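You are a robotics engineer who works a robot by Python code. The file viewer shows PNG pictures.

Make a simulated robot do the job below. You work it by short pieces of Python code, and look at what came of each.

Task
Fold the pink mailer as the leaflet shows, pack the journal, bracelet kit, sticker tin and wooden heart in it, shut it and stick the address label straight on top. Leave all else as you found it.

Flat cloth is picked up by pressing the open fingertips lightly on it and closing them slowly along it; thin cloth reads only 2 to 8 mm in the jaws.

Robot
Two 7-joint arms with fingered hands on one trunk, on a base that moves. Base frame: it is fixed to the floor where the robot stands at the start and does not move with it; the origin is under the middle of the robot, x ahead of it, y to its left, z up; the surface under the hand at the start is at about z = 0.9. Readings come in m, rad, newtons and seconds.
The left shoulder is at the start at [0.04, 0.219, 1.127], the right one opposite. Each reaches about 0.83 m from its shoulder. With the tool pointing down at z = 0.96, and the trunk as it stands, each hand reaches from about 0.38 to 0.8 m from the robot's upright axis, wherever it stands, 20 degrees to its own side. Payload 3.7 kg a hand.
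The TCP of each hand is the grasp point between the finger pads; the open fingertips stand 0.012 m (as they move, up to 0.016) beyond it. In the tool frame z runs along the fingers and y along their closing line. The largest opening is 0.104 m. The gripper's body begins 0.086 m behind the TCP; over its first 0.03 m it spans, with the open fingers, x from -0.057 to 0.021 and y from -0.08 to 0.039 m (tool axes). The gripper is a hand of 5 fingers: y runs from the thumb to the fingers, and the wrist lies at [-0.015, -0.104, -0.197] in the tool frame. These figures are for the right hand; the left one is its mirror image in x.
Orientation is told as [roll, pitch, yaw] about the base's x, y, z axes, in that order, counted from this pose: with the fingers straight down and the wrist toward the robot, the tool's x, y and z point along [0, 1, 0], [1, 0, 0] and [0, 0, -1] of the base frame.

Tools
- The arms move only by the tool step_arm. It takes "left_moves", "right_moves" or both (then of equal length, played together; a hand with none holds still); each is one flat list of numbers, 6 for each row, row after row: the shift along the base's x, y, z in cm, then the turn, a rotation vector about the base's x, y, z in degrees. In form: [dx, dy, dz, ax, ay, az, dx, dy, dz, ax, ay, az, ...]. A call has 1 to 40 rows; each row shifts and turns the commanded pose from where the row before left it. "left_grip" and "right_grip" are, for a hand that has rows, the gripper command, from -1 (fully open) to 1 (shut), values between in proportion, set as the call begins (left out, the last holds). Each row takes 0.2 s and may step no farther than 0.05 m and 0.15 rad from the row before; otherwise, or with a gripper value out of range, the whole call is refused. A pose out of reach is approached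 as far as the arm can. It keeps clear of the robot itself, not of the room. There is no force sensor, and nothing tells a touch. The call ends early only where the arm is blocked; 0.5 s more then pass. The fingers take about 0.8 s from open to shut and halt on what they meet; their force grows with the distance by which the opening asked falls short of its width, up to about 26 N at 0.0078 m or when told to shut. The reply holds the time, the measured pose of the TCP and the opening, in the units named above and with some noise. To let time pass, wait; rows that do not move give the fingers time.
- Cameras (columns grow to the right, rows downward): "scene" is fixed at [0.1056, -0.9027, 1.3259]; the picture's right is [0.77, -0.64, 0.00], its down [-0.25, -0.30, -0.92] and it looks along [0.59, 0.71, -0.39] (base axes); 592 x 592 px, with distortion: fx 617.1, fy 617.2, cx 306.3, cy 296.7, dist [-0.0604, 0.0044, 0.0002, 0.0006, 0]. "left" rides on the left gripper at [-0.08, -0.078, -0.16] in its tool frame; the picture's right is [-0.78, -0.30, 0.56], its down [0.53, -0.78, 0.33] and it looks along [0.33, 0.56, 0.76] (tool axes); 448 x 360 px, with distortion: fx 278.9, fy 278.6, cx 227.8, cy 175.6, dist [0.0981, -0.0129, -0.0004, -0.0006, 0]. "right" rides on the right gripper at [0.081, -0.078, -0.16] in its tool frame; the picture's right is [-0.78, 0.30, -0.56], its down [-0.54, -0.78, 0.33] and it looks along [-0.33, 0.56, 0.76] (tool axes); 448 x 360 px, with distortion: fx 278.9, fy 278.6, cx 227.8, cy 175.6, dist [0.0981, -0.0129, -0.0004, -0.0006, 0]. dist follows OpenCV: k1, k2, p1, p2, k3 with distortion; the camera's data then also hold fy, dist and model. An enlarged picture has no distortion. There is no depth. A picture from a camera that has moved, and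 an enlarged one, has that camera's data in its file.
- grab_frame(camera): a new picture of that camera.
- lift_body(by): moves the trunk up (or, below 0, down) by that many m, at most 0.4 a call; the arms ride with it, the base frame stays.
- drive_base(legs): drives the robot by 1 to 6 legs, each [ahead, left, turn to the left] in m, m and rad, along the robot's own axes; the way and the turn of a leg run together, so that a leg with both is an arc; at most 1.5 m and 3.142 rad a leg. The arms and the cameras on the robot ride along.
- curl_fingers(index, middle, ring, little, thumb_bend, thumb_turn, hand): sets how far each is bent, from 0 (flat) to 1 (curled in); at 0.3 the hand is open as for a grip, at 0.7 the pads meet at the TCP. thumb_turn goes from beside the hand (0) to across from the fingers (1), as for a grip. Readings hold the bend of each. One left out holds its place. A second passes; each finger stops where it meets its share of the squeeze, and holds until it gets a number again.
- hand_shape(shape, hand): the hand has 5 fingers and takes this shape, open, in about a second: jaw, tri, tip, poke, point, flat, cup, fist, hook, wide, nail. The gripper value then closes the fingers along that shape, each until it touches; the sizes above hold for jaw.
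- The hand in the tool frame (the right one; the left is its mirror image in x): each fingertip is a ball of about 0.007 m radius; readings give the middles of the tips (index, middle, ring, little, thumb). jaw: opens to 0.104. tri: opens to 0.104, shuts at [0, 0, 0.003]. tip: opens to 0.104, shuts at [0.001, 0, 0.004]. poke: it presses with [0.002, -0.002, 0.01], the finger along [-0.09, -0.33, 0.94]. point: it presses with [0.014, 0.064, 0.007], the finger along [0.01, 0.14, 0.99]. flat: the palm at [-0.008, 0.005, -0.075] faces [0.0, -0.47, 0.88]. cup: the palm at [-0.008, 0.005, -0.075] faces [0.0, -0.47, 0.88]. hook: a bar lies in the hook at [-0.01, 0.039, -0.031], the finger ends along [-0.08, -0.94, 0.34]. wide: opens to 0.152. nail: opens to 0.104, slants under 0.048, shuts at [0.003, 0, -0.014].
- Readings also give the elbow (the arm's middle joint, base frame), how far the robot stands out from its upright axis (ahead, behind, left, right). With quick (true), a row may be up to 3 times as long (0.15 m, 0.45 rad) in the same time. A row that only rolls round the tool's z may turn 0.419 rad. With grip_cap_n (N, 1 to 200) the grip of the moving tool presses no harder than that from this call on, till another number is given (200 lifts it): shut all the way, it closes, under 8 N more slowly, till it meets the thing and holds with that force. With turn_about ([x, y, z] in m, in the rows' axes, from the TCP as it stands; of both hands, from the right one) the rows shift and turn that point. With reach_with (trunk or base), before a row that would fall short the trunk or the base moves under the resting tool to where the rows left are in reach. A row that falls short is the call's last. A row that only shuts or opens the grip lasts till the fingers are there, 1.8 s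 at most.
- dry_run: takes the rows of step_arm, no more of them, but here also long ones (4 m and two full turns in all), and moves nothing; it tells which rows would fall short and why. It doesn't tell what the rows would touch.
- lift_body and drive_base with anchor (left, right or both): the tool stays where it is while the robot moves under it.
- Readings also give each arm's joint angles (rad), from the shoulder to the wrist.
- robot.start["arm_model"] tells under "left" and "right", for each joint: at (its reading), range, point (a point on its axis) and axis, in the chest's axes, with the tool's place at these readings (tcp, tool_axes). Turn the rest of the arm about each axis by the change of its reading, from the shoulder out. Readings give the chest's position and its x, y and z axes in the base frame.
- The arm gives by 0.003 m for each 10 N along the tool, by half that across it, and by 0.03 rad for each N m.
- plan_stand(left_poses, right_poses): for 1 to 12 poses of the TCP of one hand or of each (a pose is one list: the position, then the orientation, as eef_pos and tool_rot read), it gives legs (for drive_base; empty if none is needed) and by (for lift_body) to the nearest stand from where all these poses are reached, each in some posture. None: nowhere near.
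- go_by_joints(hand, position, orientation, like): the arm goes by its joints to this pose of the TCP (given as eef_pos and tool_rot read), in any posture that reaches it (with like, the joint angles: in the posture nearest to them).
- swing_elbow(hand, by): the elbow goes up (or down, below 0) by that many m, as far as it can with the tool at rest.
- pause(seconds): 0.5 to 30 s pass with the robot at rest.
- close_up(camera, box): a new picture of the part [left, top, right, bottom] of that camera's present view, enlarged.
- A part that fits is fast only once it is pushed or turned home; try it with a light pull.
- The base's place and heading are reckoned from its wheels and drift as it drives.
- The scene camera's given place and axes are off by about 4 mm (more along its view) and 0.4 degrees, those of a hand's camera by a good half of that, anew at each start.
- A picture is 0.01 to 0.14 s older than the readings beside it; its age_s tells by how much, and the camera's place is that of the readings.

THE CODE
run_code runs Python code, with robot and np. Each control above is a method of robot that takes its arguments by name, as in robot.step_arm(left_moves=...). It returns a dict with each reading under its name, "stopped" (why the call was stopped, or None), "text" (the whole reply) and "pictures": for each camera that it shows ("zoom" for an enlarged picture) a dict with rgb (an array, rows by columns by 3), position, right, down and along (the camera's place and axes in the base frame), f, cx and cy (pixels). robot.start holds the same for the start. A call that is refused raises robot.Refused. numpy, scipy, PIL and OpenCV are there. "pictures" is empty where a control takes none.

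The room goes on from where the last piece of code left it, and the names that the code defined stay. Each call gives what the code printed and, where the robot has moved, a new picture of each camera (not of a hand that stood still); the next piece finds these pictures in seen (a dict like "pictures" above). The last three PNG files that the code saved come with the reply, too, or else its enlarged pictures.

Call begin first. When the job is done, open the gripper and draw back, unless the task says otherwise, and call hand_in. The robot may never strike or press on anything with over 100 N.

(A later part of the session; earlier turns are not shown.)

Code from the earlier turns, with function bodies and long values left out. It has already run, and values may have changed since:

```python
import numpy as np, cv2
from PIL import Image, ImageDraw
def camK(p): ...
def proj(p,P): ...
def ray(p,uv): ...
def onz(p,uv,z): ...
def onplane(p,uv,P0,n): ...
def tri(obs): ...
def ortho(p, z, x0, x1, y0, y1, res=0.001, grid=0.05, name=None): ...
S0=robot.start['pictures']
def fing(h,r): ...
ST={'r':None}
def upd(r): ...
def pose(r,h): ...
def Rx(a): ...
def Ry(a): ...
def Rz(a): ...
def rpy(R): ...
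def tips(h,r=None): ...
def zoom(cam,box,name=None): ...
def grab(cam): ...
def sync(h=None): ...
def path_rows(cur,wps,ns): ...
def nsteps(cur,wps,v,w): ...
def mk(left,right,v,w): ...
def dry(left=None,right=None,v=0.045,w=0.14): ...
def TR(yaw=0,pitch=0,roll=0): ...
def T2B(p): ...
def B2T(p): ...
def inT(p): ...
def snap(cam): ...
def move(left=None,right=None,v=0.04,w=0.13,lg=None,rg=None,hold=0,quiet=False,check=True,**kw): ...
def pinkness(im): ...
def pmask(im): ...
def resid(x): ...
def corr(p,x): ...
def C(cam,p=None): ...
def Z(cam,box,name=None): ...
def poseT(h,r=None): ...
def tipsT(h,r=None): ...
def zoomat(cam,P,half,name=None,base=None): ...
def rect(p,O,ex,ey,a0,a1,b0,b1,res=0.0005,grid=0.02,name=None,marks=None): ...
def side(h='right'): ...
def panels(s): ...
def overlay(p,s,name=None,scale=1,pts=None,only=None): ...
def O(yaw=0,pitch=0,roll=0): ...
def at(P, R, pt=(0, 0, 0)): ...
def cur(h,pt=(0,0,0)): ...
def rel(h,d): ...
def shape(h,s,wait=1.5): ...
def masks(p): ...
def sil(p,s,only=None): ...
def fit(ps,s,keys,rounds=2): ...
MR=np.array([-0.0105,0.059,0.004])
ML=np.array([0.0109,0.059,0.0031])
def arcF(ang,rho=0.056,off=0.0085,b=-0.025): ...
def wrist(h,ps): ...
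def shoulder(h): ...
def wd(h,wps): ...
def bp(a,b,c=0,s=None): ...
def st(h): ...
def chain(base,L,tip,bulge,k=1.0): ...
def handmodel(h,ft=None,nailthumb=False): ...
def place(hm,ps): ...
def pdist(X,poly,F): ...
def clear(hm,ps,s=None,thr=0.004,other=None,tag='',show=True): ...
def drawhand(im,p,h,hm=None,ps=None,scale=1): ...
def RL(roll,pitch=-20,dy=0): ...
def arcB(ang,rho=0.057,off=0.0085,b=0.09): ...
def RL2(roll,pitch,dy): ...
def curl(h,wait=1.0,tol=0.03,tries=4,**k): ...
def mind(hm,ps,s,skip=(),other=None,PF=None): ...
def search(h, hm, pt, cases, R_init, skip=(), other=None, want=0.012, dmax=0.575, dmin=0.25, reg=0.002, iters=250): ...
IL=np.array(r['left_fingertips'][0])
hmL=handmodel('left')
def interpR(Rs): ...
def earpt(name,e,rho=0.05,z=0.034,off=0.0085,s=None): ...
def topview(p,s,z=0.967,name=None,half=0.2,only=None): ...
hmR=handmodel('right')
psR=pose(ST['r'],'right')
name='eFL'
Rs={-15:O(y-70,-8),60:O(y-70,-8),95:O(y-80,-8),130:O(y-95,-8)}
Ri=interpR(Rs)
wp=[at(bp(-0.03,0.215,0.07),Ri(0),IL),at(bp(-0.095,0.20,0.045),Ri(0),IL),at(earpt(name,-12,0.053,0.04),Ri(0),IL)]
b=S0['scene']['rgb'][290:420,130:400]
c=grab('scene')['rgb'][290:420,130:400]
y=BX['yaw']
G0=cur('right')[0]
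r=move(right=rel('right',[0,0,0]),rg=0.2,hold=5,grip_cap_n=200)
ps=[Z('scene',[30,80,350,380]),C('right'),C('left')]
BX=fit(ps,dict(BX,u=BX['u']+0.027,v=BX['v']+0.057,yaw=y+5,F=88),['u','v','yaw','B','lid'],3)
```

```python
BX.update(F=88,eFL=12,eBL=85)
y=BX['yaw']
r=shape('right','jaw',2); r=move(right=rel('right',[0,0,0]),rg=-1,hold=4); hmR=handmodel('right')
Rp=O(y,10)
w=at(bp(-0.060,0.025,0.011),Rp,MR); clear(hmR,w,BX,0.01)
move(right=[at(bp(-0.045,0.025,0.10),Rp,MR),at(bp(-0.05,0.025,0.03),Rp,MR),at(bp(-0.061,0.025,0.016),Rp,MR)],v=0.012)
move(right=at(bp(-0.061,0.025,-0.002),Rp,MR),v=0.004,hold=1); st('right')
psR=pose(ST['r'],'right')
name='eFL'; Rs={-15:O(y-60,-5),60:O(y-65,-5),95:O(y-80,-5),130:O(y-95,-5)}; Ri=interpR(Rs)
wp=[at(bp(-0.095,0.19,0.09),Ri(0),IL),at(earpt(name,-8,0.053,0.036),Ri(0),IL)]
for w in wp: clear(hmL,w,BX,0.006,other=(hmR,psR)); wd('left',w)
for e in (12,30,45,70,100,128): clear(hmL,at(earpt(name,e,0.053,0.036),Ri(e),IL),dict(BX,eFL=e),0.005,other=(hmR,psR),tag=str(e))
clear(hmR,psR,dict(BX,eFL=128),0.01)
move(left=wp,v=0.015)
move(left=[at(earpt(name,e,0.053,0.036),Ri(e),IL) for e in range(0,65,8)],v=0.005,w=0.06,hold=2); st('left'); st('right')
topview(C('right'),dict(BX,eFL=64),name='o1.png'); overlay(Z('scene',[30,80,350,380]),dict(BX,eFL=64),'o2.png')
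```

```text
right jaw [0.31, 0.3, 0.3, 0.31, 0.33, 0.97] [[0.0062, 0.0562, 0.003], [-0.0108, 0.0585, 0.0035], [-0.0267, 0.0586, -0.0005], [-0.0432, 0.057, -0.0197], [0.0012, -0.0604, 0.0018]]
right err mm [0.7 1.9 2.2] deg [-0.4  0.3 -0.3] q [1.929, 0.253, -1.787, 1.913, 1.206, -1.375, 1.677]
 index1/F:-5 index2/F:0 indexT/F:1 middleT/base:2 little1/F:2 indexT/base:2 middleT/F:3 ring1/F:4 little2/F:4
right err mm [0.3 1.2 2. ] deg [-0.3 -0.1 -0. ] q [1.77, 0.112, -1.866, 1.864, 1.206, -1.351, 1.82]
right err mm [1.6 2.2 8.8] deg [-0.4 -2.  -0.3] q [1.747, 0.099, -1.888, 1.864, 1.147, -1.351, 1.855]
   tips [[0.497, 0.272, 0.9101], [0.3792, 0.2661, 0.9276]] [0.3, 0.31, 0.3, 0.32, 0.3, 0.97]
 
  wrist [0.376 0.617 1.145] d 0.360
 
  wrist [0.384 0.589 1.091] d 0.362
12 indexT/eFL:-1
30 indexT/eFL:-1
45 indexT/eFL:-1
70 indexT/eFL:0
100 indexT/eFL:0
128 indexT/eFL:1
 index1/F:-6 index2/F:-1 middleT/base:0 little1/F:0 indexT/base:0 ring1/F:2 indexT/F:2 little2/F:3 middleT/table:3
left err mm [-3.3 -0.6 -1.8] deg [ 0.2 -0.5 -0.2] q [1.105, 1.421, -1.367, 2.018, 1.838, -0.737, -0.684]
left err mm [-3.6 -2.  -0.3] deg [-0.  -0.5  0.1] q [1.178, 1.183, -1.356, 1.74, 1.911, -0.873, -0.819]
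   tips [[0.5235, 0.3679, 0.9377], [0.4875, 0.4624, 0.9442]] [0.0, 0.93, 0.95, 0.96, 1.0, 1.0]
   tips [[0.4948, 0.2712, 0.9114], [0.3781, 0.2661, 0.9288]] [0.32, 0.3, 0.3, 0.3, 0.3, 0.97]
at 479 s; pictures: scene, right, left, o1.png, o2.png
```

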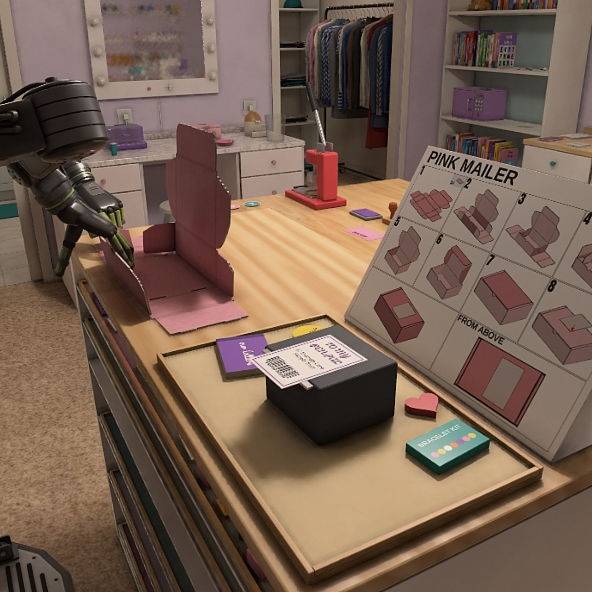

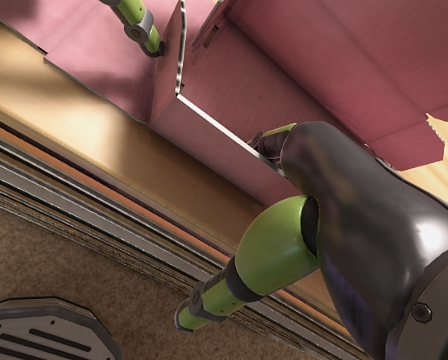

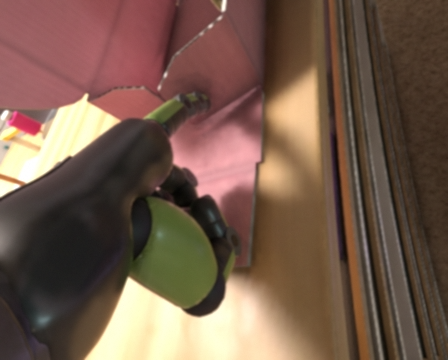

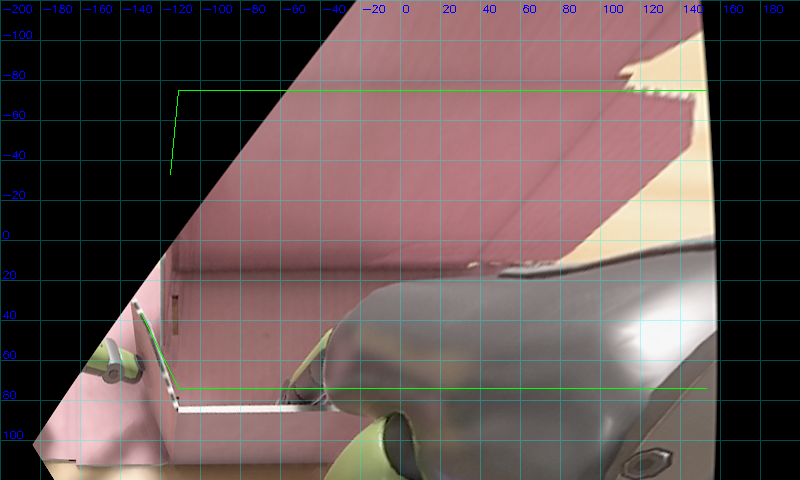

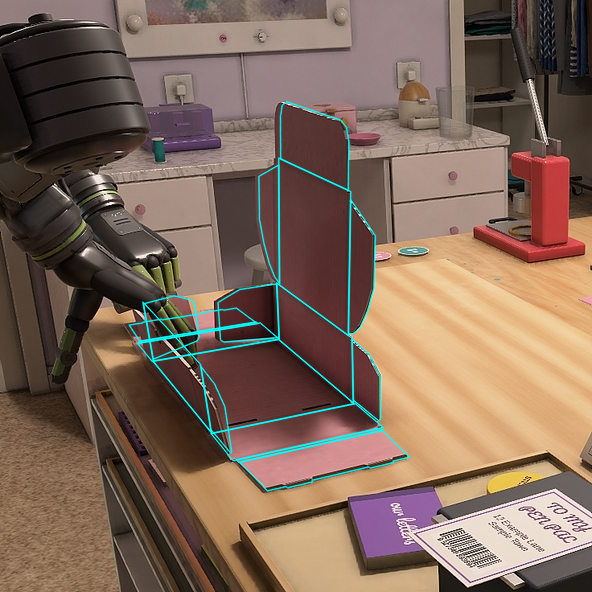

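```python
sh=Rz(y)@np.array([-0.006,0,0])
move(left=[at(earpt(name,e,0.051,0.038)+sh,Ri(e),IL) for e in list(range(72,129,8))],v=0.005,w=0.06,hold=2); st('left')
topview(C('right'),dict(BX,eFL=128,F=80),name='o1.png')
move(left=[at(earpt(name,e,0.051,0.038)+sh,Ri(e),IL) for e in (115,100,85,70)],v=0.007,w=0.08)
move(left=at(bp(-0.02,0.17,0.11),O(y-70,5),IL),v=0.012)
move(right=[at(bp(-0.055,0.025,0.02),Rp,MR),at(bp(-0.04,0.025,0.04),Rp,MR),at(bp(-0.03,0.0,0.13),Rp,MR)],v=0.012)
topview(C('right'),dict(BX,eFL=92),name='o2.png')
topview(C('left'),dict(BX,eFL=92),name='o3.png')
```

```text
left err mm [-2.9 -1.3 -0.9] deg [-0.1 -0.3  0.1] q [1.255, 0.831, -1.339, 1.34, 2.061, -1.243, -1.279]
   tips [[0.5294, 0.3123, 0.9399], [0.5316, 0.4131, 0.9456]] [0.0, 0.93, 0.95, 0.96, 1.0, 1.0]
left err mm [-2.6 -1.4 -1.8] deg [ 0.4 -0.3  0. ] q [1.18, 1.164, -1.342, 1.731, 1.92, -0.913, -0.846]
left err mm [-3.1 -2.7  0.7] deg [ 0.3 -0.1 -0.3] q [1.447, 1.121, -1.326, 1.641, 1.888, -1.283, -0.733]
right err mm [0.8 1.5 3.2] deg [-0.3 -0.1 -0. ] q [1.948, 0.227, -1.707, 1.798, 1.442, -1.436, 1.573]
at 492 s; pictures: scene, right, left, o1.png, o2.png, o3.png
```

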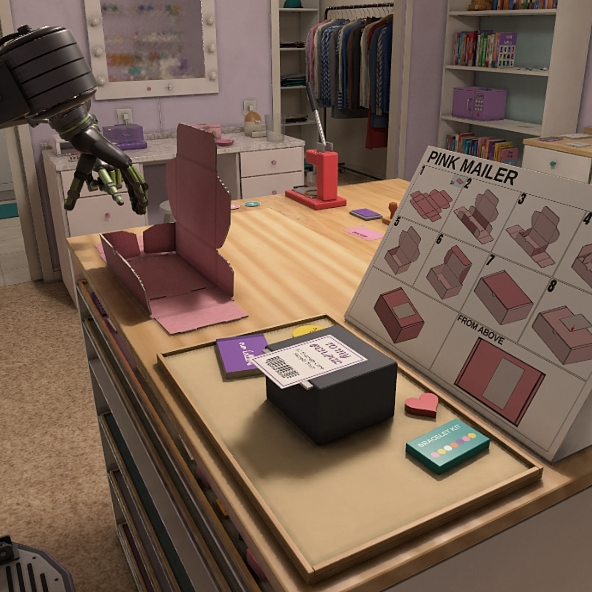

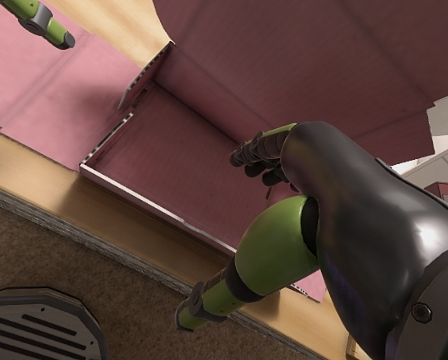

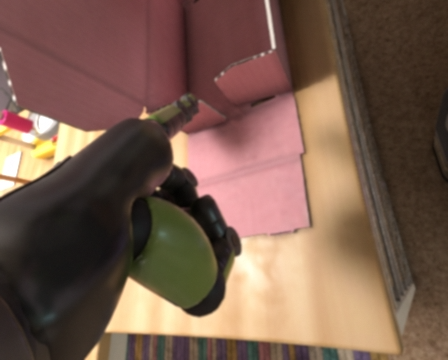

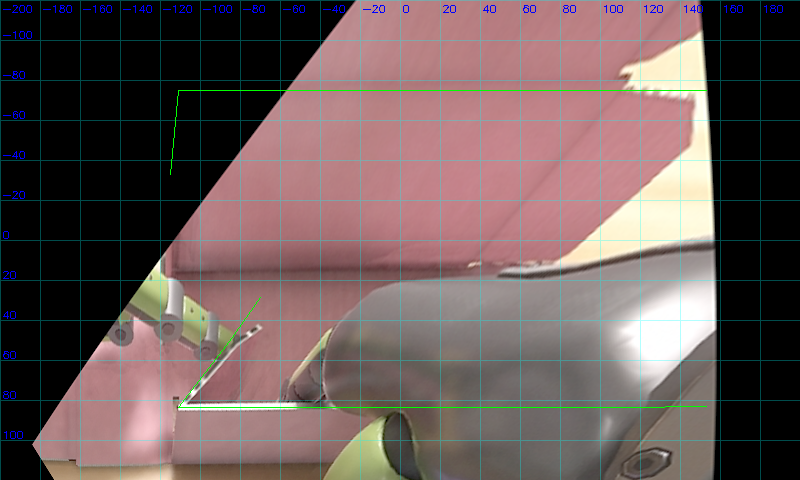

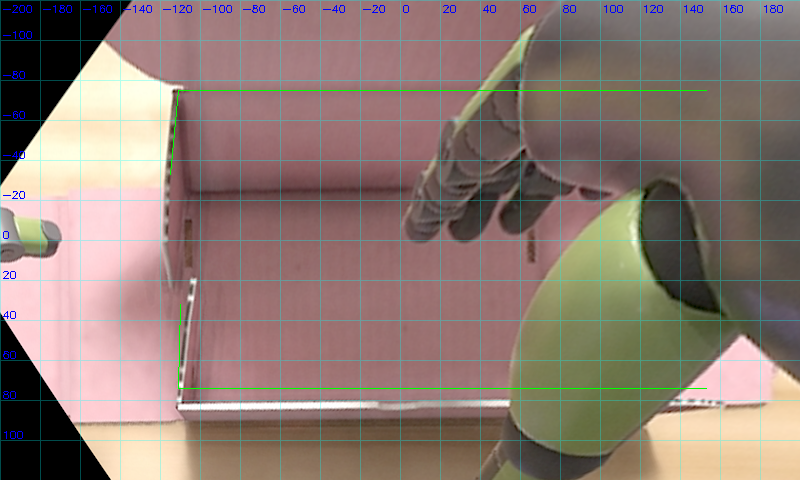

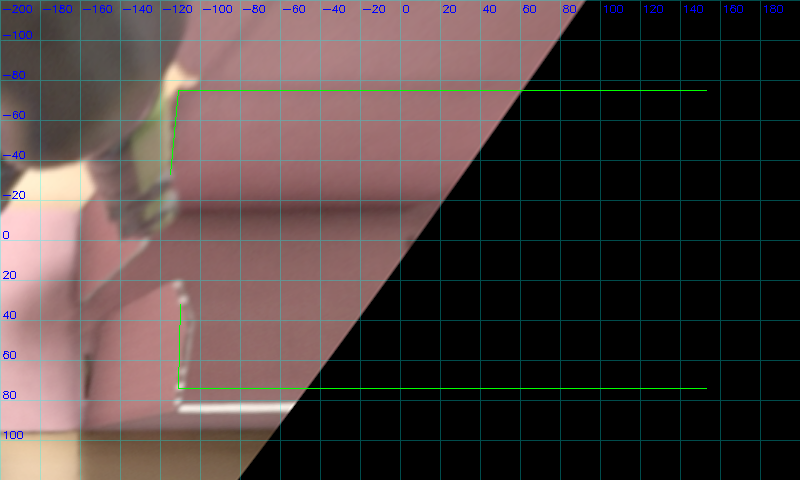

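```python
BX.update(F=82,eFL=97,eBL=84)
move(right=at([0.47,0.0,1.05],O(45,0)),v=0.03)
shape('left','jaw',2); r=move(left=at(bp(-0.03,0.03,0.13),O(y,10),ML),lg=-1,hold=3); hmL=handmodel('left')
shape('right','poke',2); r=curl('right',index=0.0,tries=6); IR=np.array(r['right_fingertips'][0]); hmR=handmodel('right'); FT_pf_R=r['right_fingertips']
Rp=O(y,10)
move(left=[at(bp(-0.04,-0.025,0.10),Rp,ML),at(bp(-0.045,-0.025,0.03),Rp,ML),at(bp(-0.056,-0.025,0.016),Rp,ML)],v=0.012)
move(left=at(bp(-0.056,-0.025,-0.002),Rp,ML),v=0.004,hold=1); st('left')
psL=pose(ST['r'],'left'); clear(hmL,psL,BX,0.008)
RiF=interpR({-15:O(y+60,-5),60:O(y+65,-5),95:O(y+80,-5),130:O(y+95,-5)})
RiB=interpR({-15:O(y+78,-5),20:O(y+80,-5),60:O(y+85,-5),95:O(y+78,-5),130:O(y+65,-5)})
for name,Ri in (('eBR',RiB),('eFR',RiF)):
    for e in (-14,0,20,45,70,100,128):
        w=at(earpt(name,e,0.053,0.038),Ri(e),IR); clear(hmR,w,dict(BX,**{name:max(e,0)}),0.005,other=(hmL,psL),tag=name+str(e)); wd('right',w)
```

```text
right err mm [2.4 1.2 1.7] deg [ 0.  -0.  -0.2] q [1.85, 1.169, -1.651, 2.07, 1.663, -1.033, 0.143]
left jaw [0.31, 0.3, 0.3, 0.31, 0.34, 0.97] [[-0.0061, 0.0592, 0.0016], [0.0113, 0.0589, 0.0037], [0.0272, 0.0604, -0.0001], [0.0429, 0.0555, -0.0193], [0.0, -0.0602, 0.002]]
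left err mm [-3.  -3.4 -2.4] deg [ 0.2 -0.  -0.4] q [1.726, 0.471, -1.47, 1.979, 1.292, -1.644, 1.491]
right poke [0.71, 0.93, 0.95, 0.96, 1.0, 1.0] [[0.0019, 0.0006, 0.002], [-0.0088, -0.0046, -0.0464], [-0.0247, -0.0077, -0.0552], [-0.0369, -0.0076, -0.0623], [0.0063, -0.0033, -0.0407]]
right [0.0, 0.93, 0.95, 0.96, 1.0, 1.0] [[0.0121, 0.0961, -0.0244], [-0.0088, -0.0046, -0.0464], [-0.0247, -0.0077, -0.0552], [-0.0369, -0.0076, -0.0623], [0.0063, -0.0033, -0.0407]]
left err mm [-3.2 -2.9 -2.1] deg [ 0.3 -0.  -0.4] q [1.513, 0.295, -1.649, 1.97, 1.012, -1.567, 1.705]
left err mm [-0.7 -3.8 11.1] deg [ 0.1 -2.8 -0.2] q [1.499, 0.29, -1.67, 1.983, 0.946, -1.569, 1.733]
   tips [[0.5014, 0.1826, 0.9134], [0.3837, 0.1879, 0.9291]] [0.31, 0.32, 0.3, 0.31, 0.34, 0.97]
 middleT/base:1 indexT/base:3 index1/F:4 middleT/table:5 ringT/base:5 indexT/table:7
eBR-14 
  wrist [ 0.637 -0.145  1.093] d 0.587
eBR0 index2/eBR:-4 indexT/eBR:-4
  wrist [ 0.628 -0.149  1.093] d 0.579
eBR20 indexT/eBR:-1 index2/eBR:1
  wrist [ 0.613 -0.149  1.093] d 0.565
eBR45 indexT/eBR:-1
  wrist [ 0.604 -0.141  1.093] d 0.554
eBR70 indexT/eBR:-1
  wrist [ 0.587 -0.124  1.093] d 0.535
eBR100 indexT/eBR:0
  wrist [ 0.554 -0.096  1.093] d 0.497
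eBR128 indexT/eBR:1
  wrist [ 0.522 -0.063  1.093] d 0.462
eFR-14 
  wrist [ 0.385 -0.133  1.093] d 0.346
eFR0 indexT/eFR:-5 index2/eFR:-1
  wrist [ 0.401 -0.138  1.093] d 0.362
eFR20 indexT/eFR:-5 index2/eFR:3
  wrist [ 0.424 -0.139  1.093] d 0.384
eFR45 indexT/eFR:-3
  wrist [ 0.451 -0.131  1.093] d 0.407
eFR70 indexT/eFR:-2
  wrist [ 0.486 -0.119  1.093] d 0.436
eFR100 indexT/eFR:1
  wrist [ 0.54  -0.097  1.093] d 0.484
eFR128 indexT/eFR:3
  wrist [ 0.578 -0.067  1.093] d 0.517
at 516 s; pictures: scene, right, left
```

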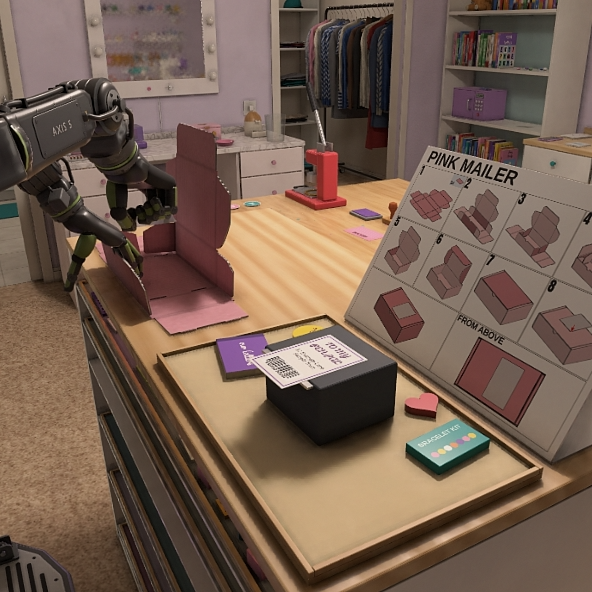

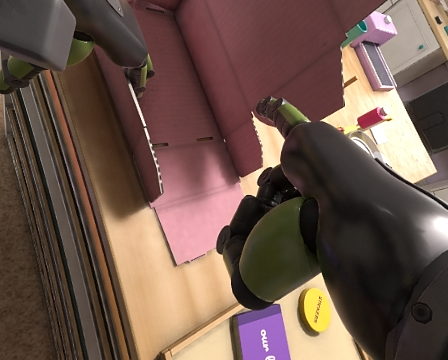

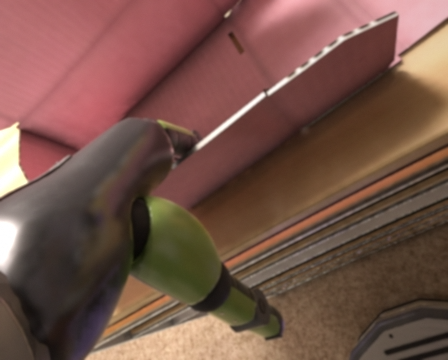

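```python
name='eBR'; Ri=RiB
wp=[at(bp(0.02,-0.22,0.09),O(y+65,-5),IR),at(bp(0.085,-0.205,0.05),O(y+70,-5),IR),at(earpt(name,-14,0.054,0.04),Ri(-14),IR)]
for w in wp: clear(hmR,w,BX,0.006,other=(hmL,psL)); wd('right',w)
move(right=wp,v=0.012)
move(right=[at(earpt(name,e,0.052,0.039),Ri(e),IR) for e in list(range(0,129,8))],v=0.005,w=0.06,hold=2); st('right')
topview(C('right'),dict(BX,eBR=128),name='o1.png')
move(right=[at(earpt(name,e,0.052,0.039),Ri(e),IR) for e in (115,100,85,70)],v=0.007,w=0.08)
move(right=at(bp(-0.01,-0.19,0.09),O(y+70,5),IR),v=0.012)
topview(C('right'),dict(BX,eBR=92),name='o2.png')
overlay(Z('scene',[30,80,350,380]),dict(BX,eBR=92),'o3.png');
```

```text
wrist [ 0.517 -0.197  1.145] d 0.482
 
  wrist [ 0.6   -0.186  1.105] d 0.560
 
  wrist [ 0.637 -0.146  1.095] d 0.587
right err mm [ 0.3 -1.3  1.8] deg [ 0.1 -0.2 -0.3] q [1.401, 0.571, -1.515, 0.717, 2.232, -1.237, -1.4]
right err mm [2.  0.7 2.4] deg [ 0.  -0.3 -0. ] q [1.527, 0.84, -1.773, 1.566, 1.986, -0.696, -0.679]
   tips [[0.5813, 0.138, 0.9328], [0.5507, 0.0502, 0.9489]] [0.08, 0.93, 0.95, 0.96, 1.0, 1.0]
right err mm [2.  1.4 1.2] deg [ 0.2 -0.4 -0.3] q [1.421, 0.757, -1.587, 1.157, 2.224, -1.11, -1.278]
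right err mm [-0.4  1.9  1.2] deg [-0.3 -0.1 -0.3] q [1.656, 1.025, -1.705, 1.574, 1.995, -1.091, -0.791]
at 539 s; pictures: scene, right, o1.png, o2.png, o3.png
```

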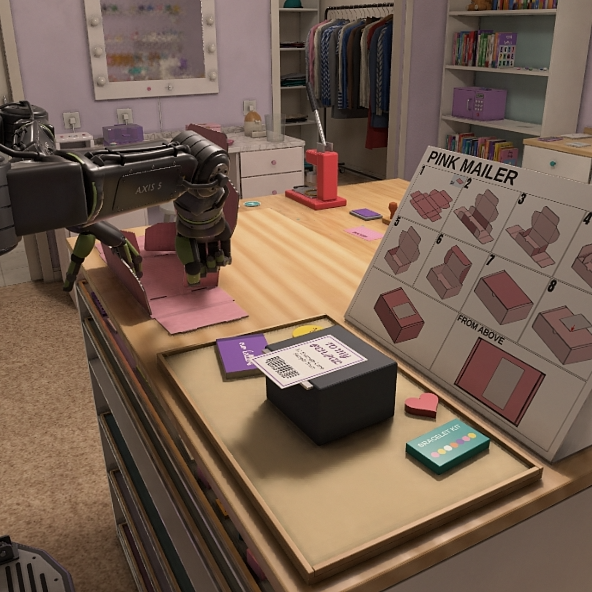

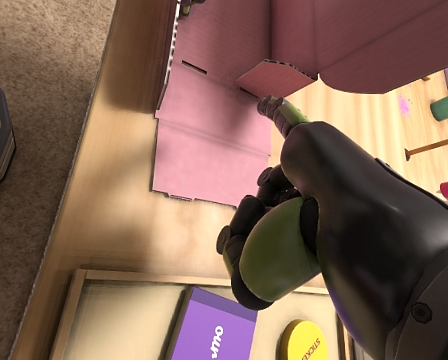

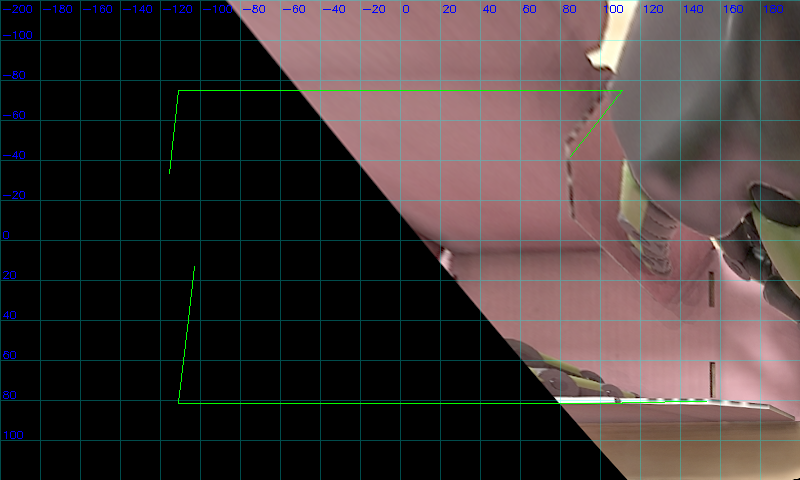

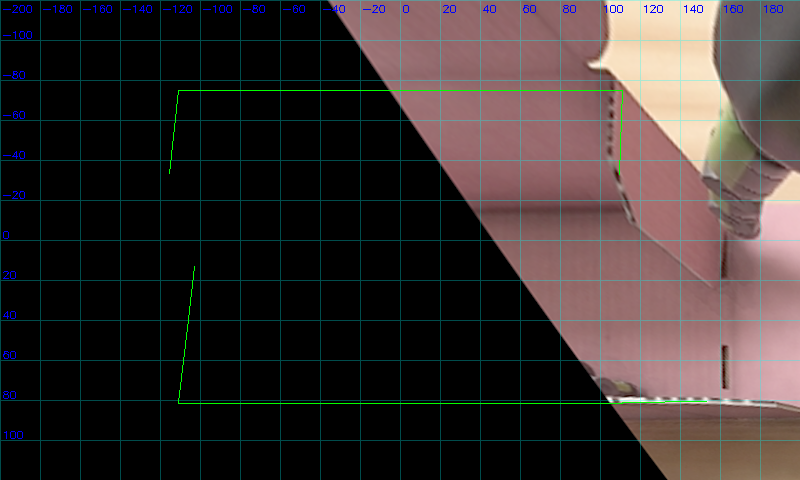

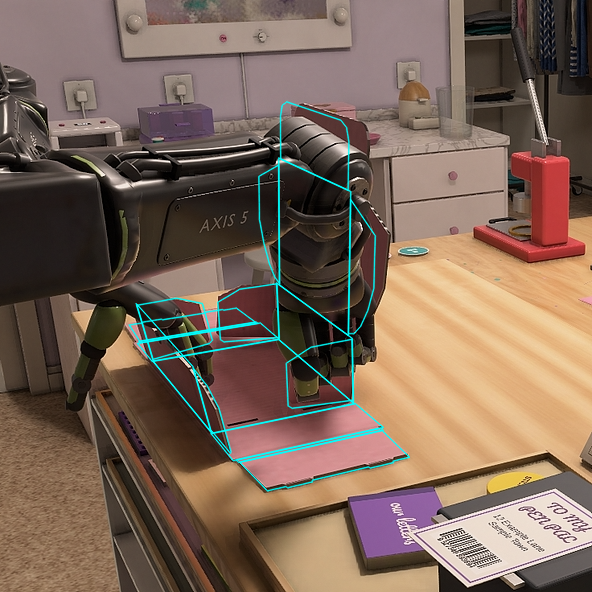

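```python
BX.update(B=81,eBR=91)
name='eFR'; Ri=RiF; sh=Rz(y)@np.array([-0.005,0,0])
wp=[at(bp(-0.06,-0.215,0.09),O(y+62,0),IR),at(bp(-0.10,-0.195,0.06),Ri(0),IR),at(earpt(name,-12,0.053,0.038)+sh,Ri(0),IR)]
for w in wp: clear(hmR,w,BX,0.006,other=(hmL,psL))
move(right=wp,v=0.012)
move(right=[at(earpt(name,e,0.052,0.038)+sh,Ri(e),IR) for e in list(range(0,121,8))+[126]],v=0.005,w=0.06,hold=2); st('right')
topview(C('right'),dict(BX,eFR=126),name='o1.png')
move(right=[at(earpt(name,e,0.052,0.038)+sh,Ri(e),IR) for e in (115,100,85,70)],v=0.007,w=0.08)
move(right=at(bp(-0.04,-0.18,0.10),O(y+60,5),IR),v=0.012)
move(left=[at(bp(-0.052,-0.025,0.02),Rp,ML),at(bp(-0.04,-0.025,0.04),Rp,ML),at(bp(-0.04,0.03,0.13),Rp,ML)],v=0.012)
ps=[Z('scene',[30,80,350,380]),C('right'),C('left')]
BX=fit(ps,dict(BX,eFR=92),['u','v','yaw','B','lid'],2)
topview(ps[1],BX,name='o2.png'); topview(ps[2],BX,name='o3.png');
```

```text
right err mm [ 0.9 -0.1  0.4] deg [-0.1 -0.3  0. ] q [1.459, 1.318, -1.761, 2.07, 1.731, -0.641, -0.501]
right err mm [1.5 1.9 2.4] deg [ 0.2 -0.1 -0.1] q [1.443, 0.735, -1.642, 1.314, 2.231, -1.094, -1.293]
   tips [[0.5385, 0.1404, 0.9356], [0.5422, 0.0436, 0.9479]] [0.04, 0.93, 0.95, 0.96, 1.0, 1.0]
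right err mm [2.4 1.  1.9] deg [-0.2 -0.2 -0.1] q [1.48, 1.052, -1.724, 1.721, 2.005, -0.761, -0.812]
right err mm [ 3.1 -0.9  1.1] deg [-0.1 -0.3 -0.1] q [1.752, 1.159, -1.761, 1.868, 1.85, -1.007, -0.426]
left err mm [-2.4 -3.6 -1.9] deg [ 0. -0. -0.] q [1.693, 0.468, -1.45, 2.016, 1.272, -1.672, 1.524]
{'u': 0.5553, 'v': 0.2336, 'yaw': 1.0, 'B': 81.6, 'lid': -1.0}
at 561 s; pictures: scene, right, left, o1.png, o2.png, o3.png
```

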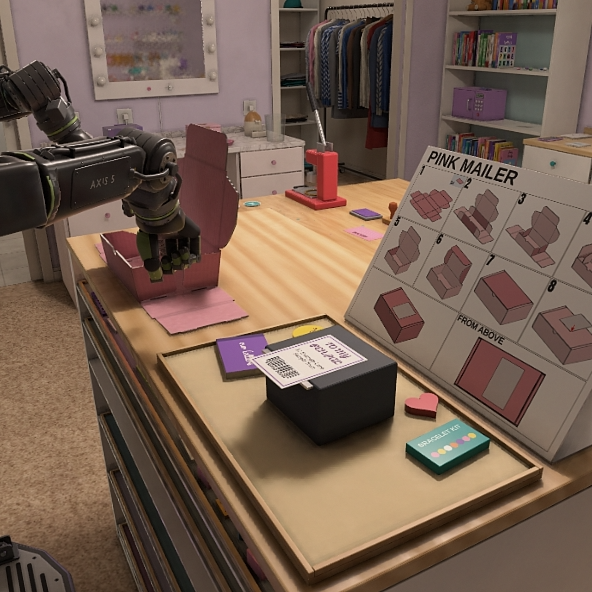

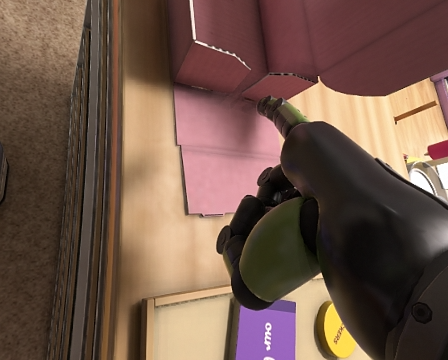

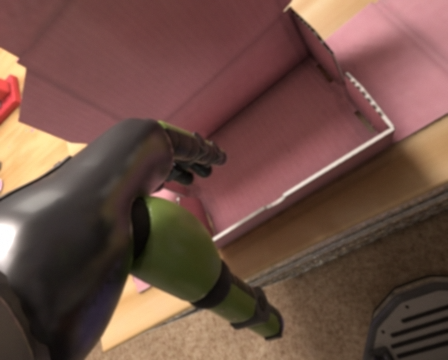

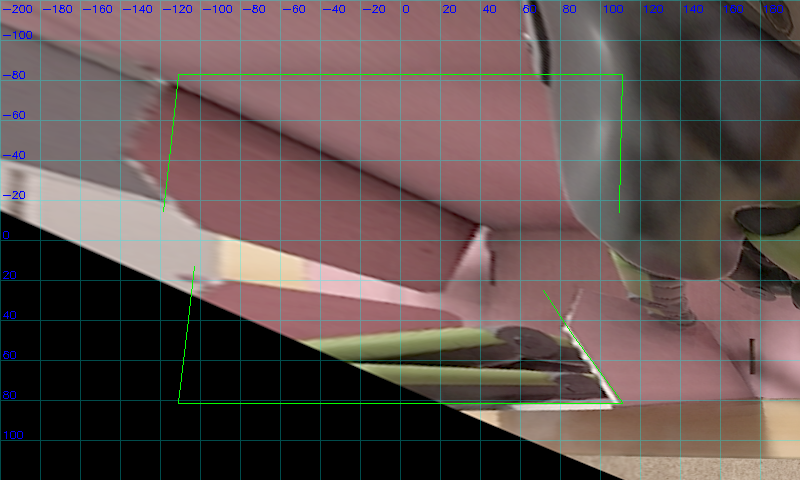

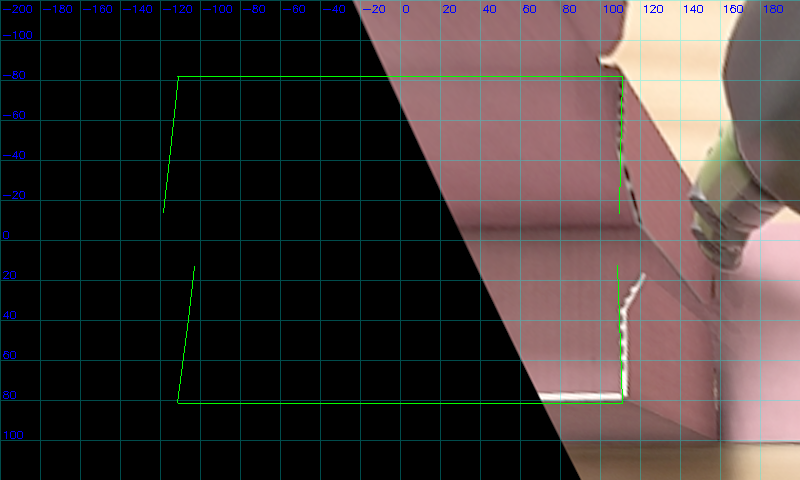

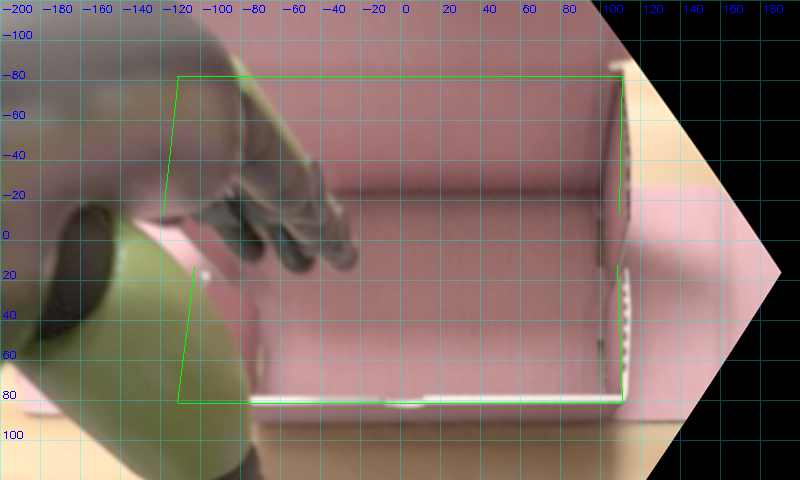

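```python
BX.update(F=84,eFR=89,B=80)
TV=[]
for P_,R_ in [([0.52,-0.22,1.10],O(10,20)),([0.50,-0.33,1.09],O(-10,10)),([0.48,-0.45,1.10],O(20,0))]:
    w=at(P_,R_); wd('right',w)
    move(right=w,v=0.03); robot.pause(seconds=0.5); TV.append(C('right'))
for i,p in enumerate(TV): ortho(p,0.92,0.40,0.80,-0.62,-0.04,res=0.0007,grid=0.02,name='o%d.png'%(i+1))
```

```text
wrist [ 0.493 -0.24   1.321] d 0.496
right err mm [2.9 1.6 0.2] deg [-0.1  0.2 -0.1] q [2.056, 1.121, -1.801, 1.389, 1.71, -1.518, 0.093]
  wrist [ 0.43  -0.333  1.302] d 0.493
right err mm [ 2.3  1.3 -0.3] deg [ 0.1  0.3 -0.1] q [2.058, 1.367, -1.758, 1.414, 1.52, -1.415, 0.215]
  wrist [ 0.387 -0.5    1.297] d 0.589
right err mm [ 2.4 -0.1  2.5] deg [-0.   0.2  0. ] q [2.023, 1.293, -1.721, 0.695, 1.946, -1.464, -0.93]
at 568 s; pictures: scene, right, o1.png, o2.png, o3.png
```

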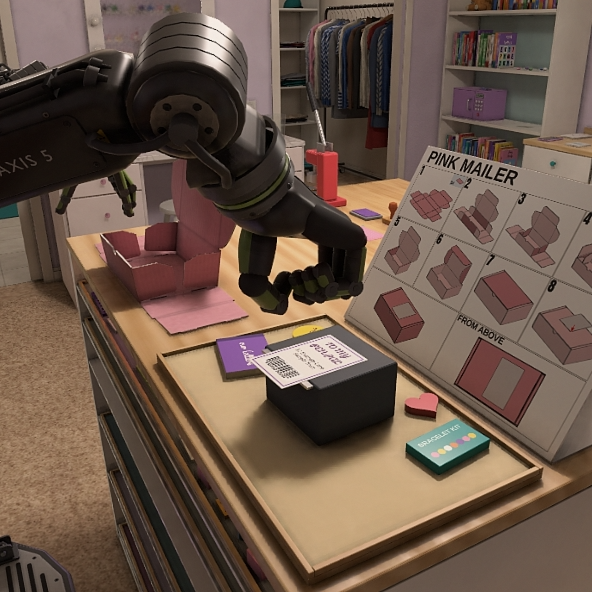

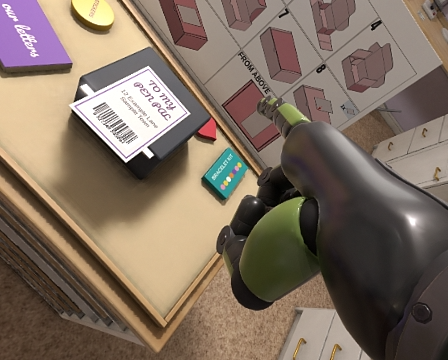

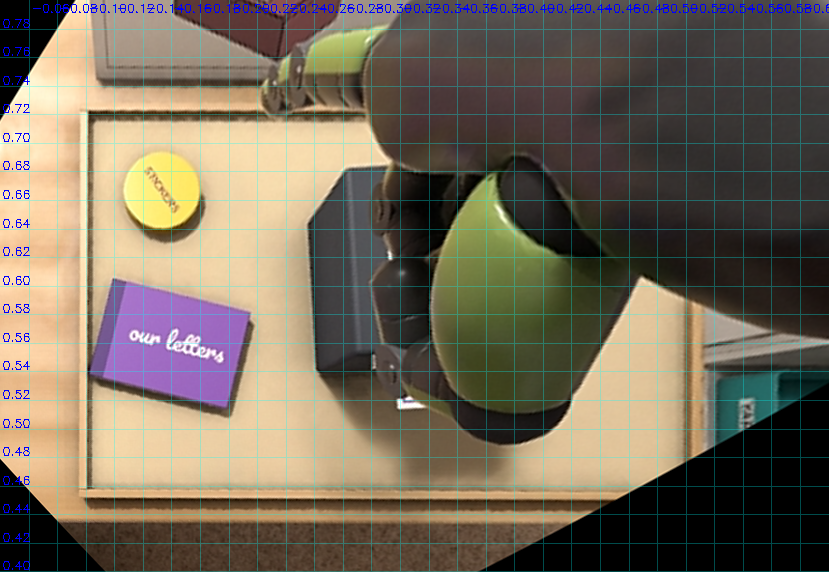

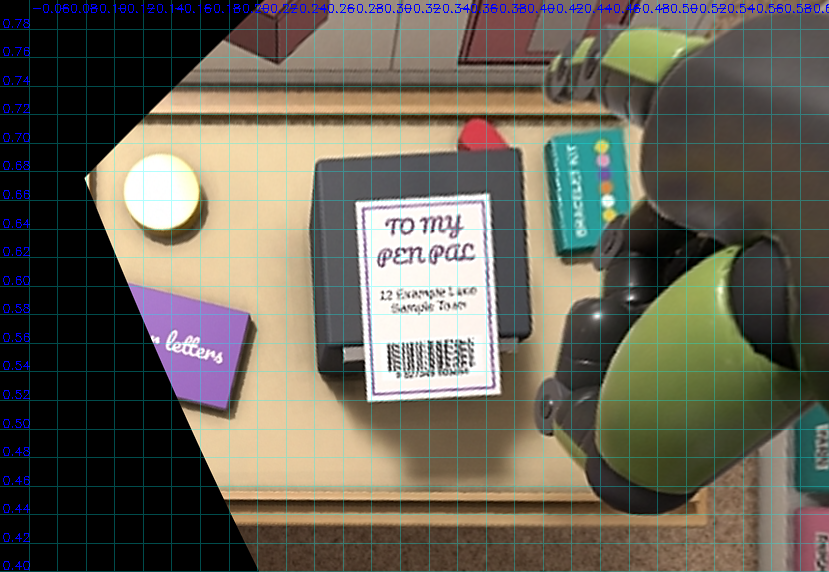

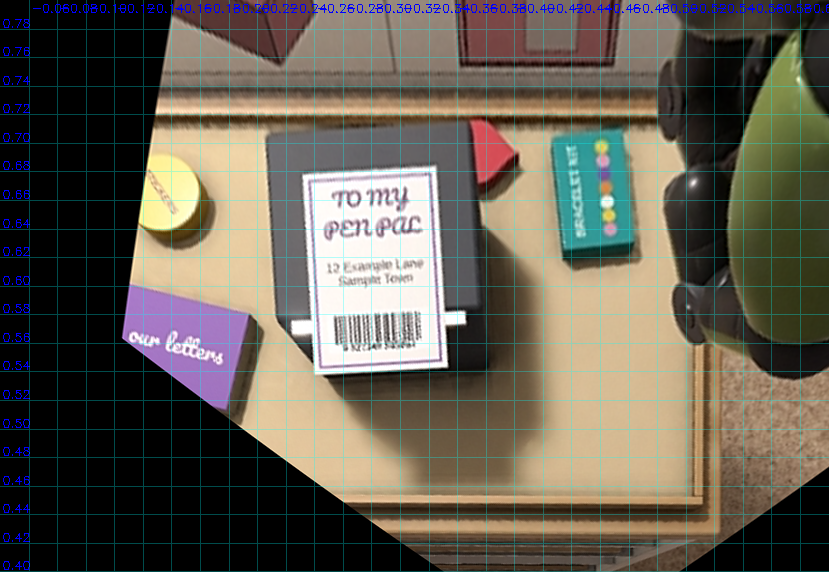

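```python
def opx(p,c,r,z=0.92,x1=0.80,y1=-0.04,res=0.0007): return (p,proj(p,[x1-r*res,y1-c*res,z])[0])
LAB=[]
for a,b in [((356,202),(303,174)),((489,195),(437,167)),((500,393),(447,367)),((368,401),(315,375))]:
    X,e=tri([opx(TV[1],*a),opx(TV[2],*b)]); LAB.append(X); print('label',np.round(X,4),np.round(e,4))
for a,b in [((317,160),(267,134)),((522,149),(470,122)),((531,337),(482,310)),((328,346),(277,318))]:
    X,e=tri([opx(TV[1],*a),opx(TV[2],*b)]); print('block',np.round(X,4),np.round(e,4))
LAB=np.array(LAB)
move(right=at([0.46,-0.1,1.08],O(40,0)),v=0.03)
zs=zoomat('scene',LAB.mean(0),0.09,'o1.png'); print(proj(zs,LAB))
```

```text
label [ 0.622  -0.2798  0.9844] [0.0001 0.0001]
label [ 0.6266 -0.3561  0.9835] [0.0001 0.0001]
label [ 0.5129 -0.362   0.9835] [0.0005 0.0005]
label [ 0.5083 -0.2866  0.9836] [0.0006 0.0006]
block [ 0.6479 -0.2578  0.9813] [0.0001 0.0001]
block [ 0.653  -0.375   0.9832] [0.0001 0.0001]
block [ 0.5464 -0.3816  0.9808] [0.0002 0.0002]
block [ 0.5406 -0.2641  0.9827] [0.0002 0.0002]
right err mm [0.7 0.7 0.1] deg [-0.  -0.2 -0.2] q [1.89, 1.396, -1.607, 1.995, 1.785, -1.155, -0.082]
[[379.67845109 200.04032303]
 [522.79183277 297.75854829]
 [197.08687969 404.91395567]
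 [ 70.80421147 293.97297925]]
at 571 s; pictures: scene, right, o1.png
```

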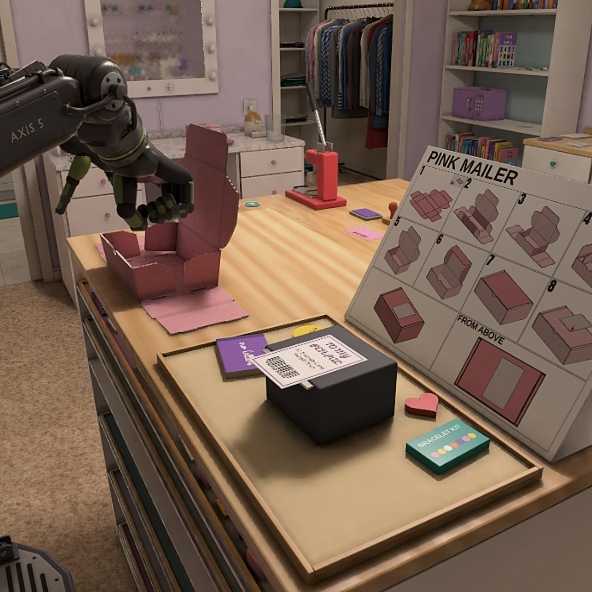

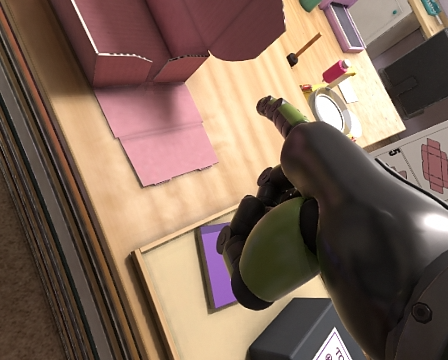

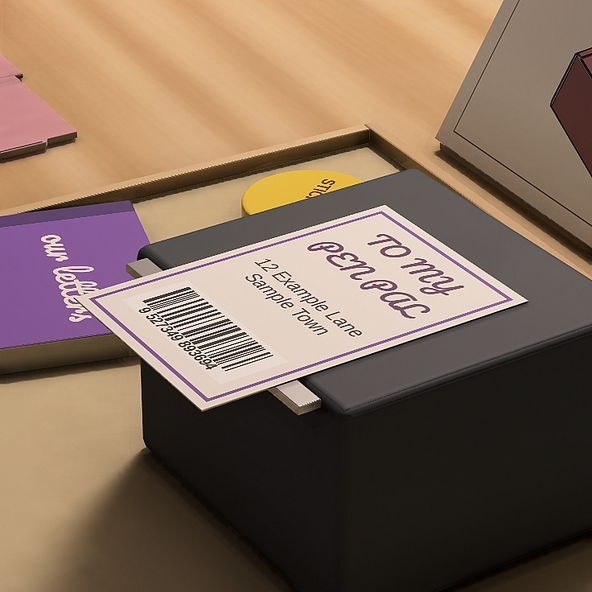

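```python
helpers14 = r'''
OBS={'block':([0.505,-0.385,0.9],[0.655,-0.255,0.986]),'tray':([0.45,-0.51,0.9],[0.725,-0.075,0.921]),'leaflet':([0.735,-0.52,0.9],[0.9,-0.085,1.2])}
def obsd(X,Rr):
    out={}
    for n,(lo,hi) in OBS.items():
        d=np.linalg.norm(np.maximum(0,np.maximum(np.array(lo)-X,X-np.array(hi))),axis=1)-Rr; out[n]=d
    return out
_clear0=clear
def clear(hm,ps,s=None,thr=0.004,other=None,tag='',show=True):
    out=_clear0(hm,ps,s,thr,other,tag,False); X=place(hm,ps)
    for n,d in obsd(X,hm[2]).items():
        i=np.argmin(d)
        if d[i]<max(thr,0.012): out[(hm[0][i],n.upper())]=d[i]
    if show: print(tag,' '.join('%s/%s:%d'%(k[0],k[1],round(v*1000)) for k,v in sorted(out.items(),key=lambda kv:kv[1])[:9]))
    return out
def sidept(k,s_,rho,a=0.0,off=0.0085,s=None):
    A=np.radians(s_); return bp(a,k*(0.1135+rho*np.cos(A)+off*np.sin(A)),0.0015+rho*np.sin(A)-off*np.cos(A),s)
'''
open('helpers14.py','w').write(helpers14); exec(helpers14)
y=BX['yaw']
r=shape('right','flat',2.5); FT_flat_R=r['right_fingertips']; MT=np.array(FT_flat_R[1]); hmR=handmodel('right')
r=shape('left','tri',2)
r=move(left=at(bp(-0.077,0.0,0.10),O(y,0)),lg=0.2,hold=5)
move(left=at(bp(-0.075,0.0,0.046),O(y,0)),v=0.012)
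r=move(left=rel('left',[0,0,0]),lg=1,hold=6,grip_cap_n=22); print(r['left_grip_width'],r['left_bend'],r['left_fingertips'])
G0=cur('left')[0]
move(left=at(G0+[0,0.04,0.002],O(y,0)),v=0.005,hold=1)
G1=G0+[0,0.04,0]
move(left=at(G1+[0.012,0,0.022],O(y,8)),v=0.005,w=0.03)
move(left=at(G1+[0.023,0,0.044],O(y,16)),v=0.005,w=0.03,hold=1)
ps=[Z('scene',[30,80,350,380]),C('right'),C('left')]
t=fit(ps,dict(BX,v=BX['v']+0.04,u=BX['u']+0.003,z=0.923,pitch=17,B=76),['u','v','z','yaw','pitch','roll','B'],3)
overlay(ps[0],t,'o1.png'); overlay(ps[1],t,'o2.png',2); print(np.round(panels(t)[0]['iR'],3))
```

```text
right flat [0.0, 0.0, 0.0, 0.0, 0.71, 0.0] [[0.012, 0.0965, -0.0244], [-0.0108, 0.1065, -0.0198], [-0.0324, 0.0975, -0.0239], [-0.0549, 0.0747, -0.0359], [0.0398, 0.0562, -0.0471]]
left tri [0.31, 0.3, 0.95, 0.96, 0.3, 0.97] [[-0.008, 0.0588, 0.0026], [0.0089, 0.0589, 0.0046], [0.0252, -0.0076, -0.0549], [0.0361, -0.0088, -0.0621], [0.0, -0.0611, 0.0027]]
left err mm [-3.3 -3.9 -0.5] deg [ 0.3  0.2 -0.3] q [1.641, 0.426, -1.58, 2.068, 0.995, -1.613, 1.642]
left err mm [-4.4 -2.7 -0.6] deg [ 0.3  0.2 -0.3] q [1.559, 0.424, -1.672, 2.058, 0.871, -1.548, 1.684]
left err mm [-3.7 -3.1 -1.1] deg [ 0.3  0.1 -0.3] q [1.559, 0.426, -1.672, 2.061, 0.869, -1.55, 1.686]
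0.0001 [0.71, 0.71, 1.0, 1.0, 0.69, 1.0] [[-0.0031, 0.0041, 0.0035], [0.0084, 0.0046, 0.0018], [0.0242, -0.0057, -0.0646], [0.0375, -0.0058, -0.0693], [-0.0004, -0.0088, 0.0019]]
left err mm [-4.3 -1.1 -0.5] deg [ 0.3  0.1 -0.3] q [1.555, 0.565, -1.67, 2.135, 0.859, -1.515, 1.63]
left err mm [-3.7 -2.7 -2.1] deg [ 0.1  0.3 -0.4] q [1.613, 0.552, -1.614, 1.995, 1.091, -1.482, 1.484]
left err mm [-4.  -2.3 -1.1] deg [ 0.2  0.  -0.4] q [1.644, 0.517, -1.555, 1.827, 1.288, -1.517, 1.328]
{'u': 0.5494, 'v': 0.2734, 'z': 0.9271, 'yaw': 3.7, 'pitch': 18.6, 'roll': -0.1, 'B': 83.7}
[[0.496 0.081 0.949]
 [0.504 0.014 0.949]
 [0.519 0.015 0.943]
 [0.52  0.012 0.943]
 [0.541 0.014 0.936]
 [0.541 0.017 0.936]
 [0.591 0.02  0.919]
 [0.592 0.017 0.919]
 [0.613 0.018 0.912]
 [0.613 0.022 0.912]
 [0.628 0.022 0.906]
 [0.627 0.09  0.905]]
at 589 s; pictures: scene, right, left, o1.png, o2.png
```

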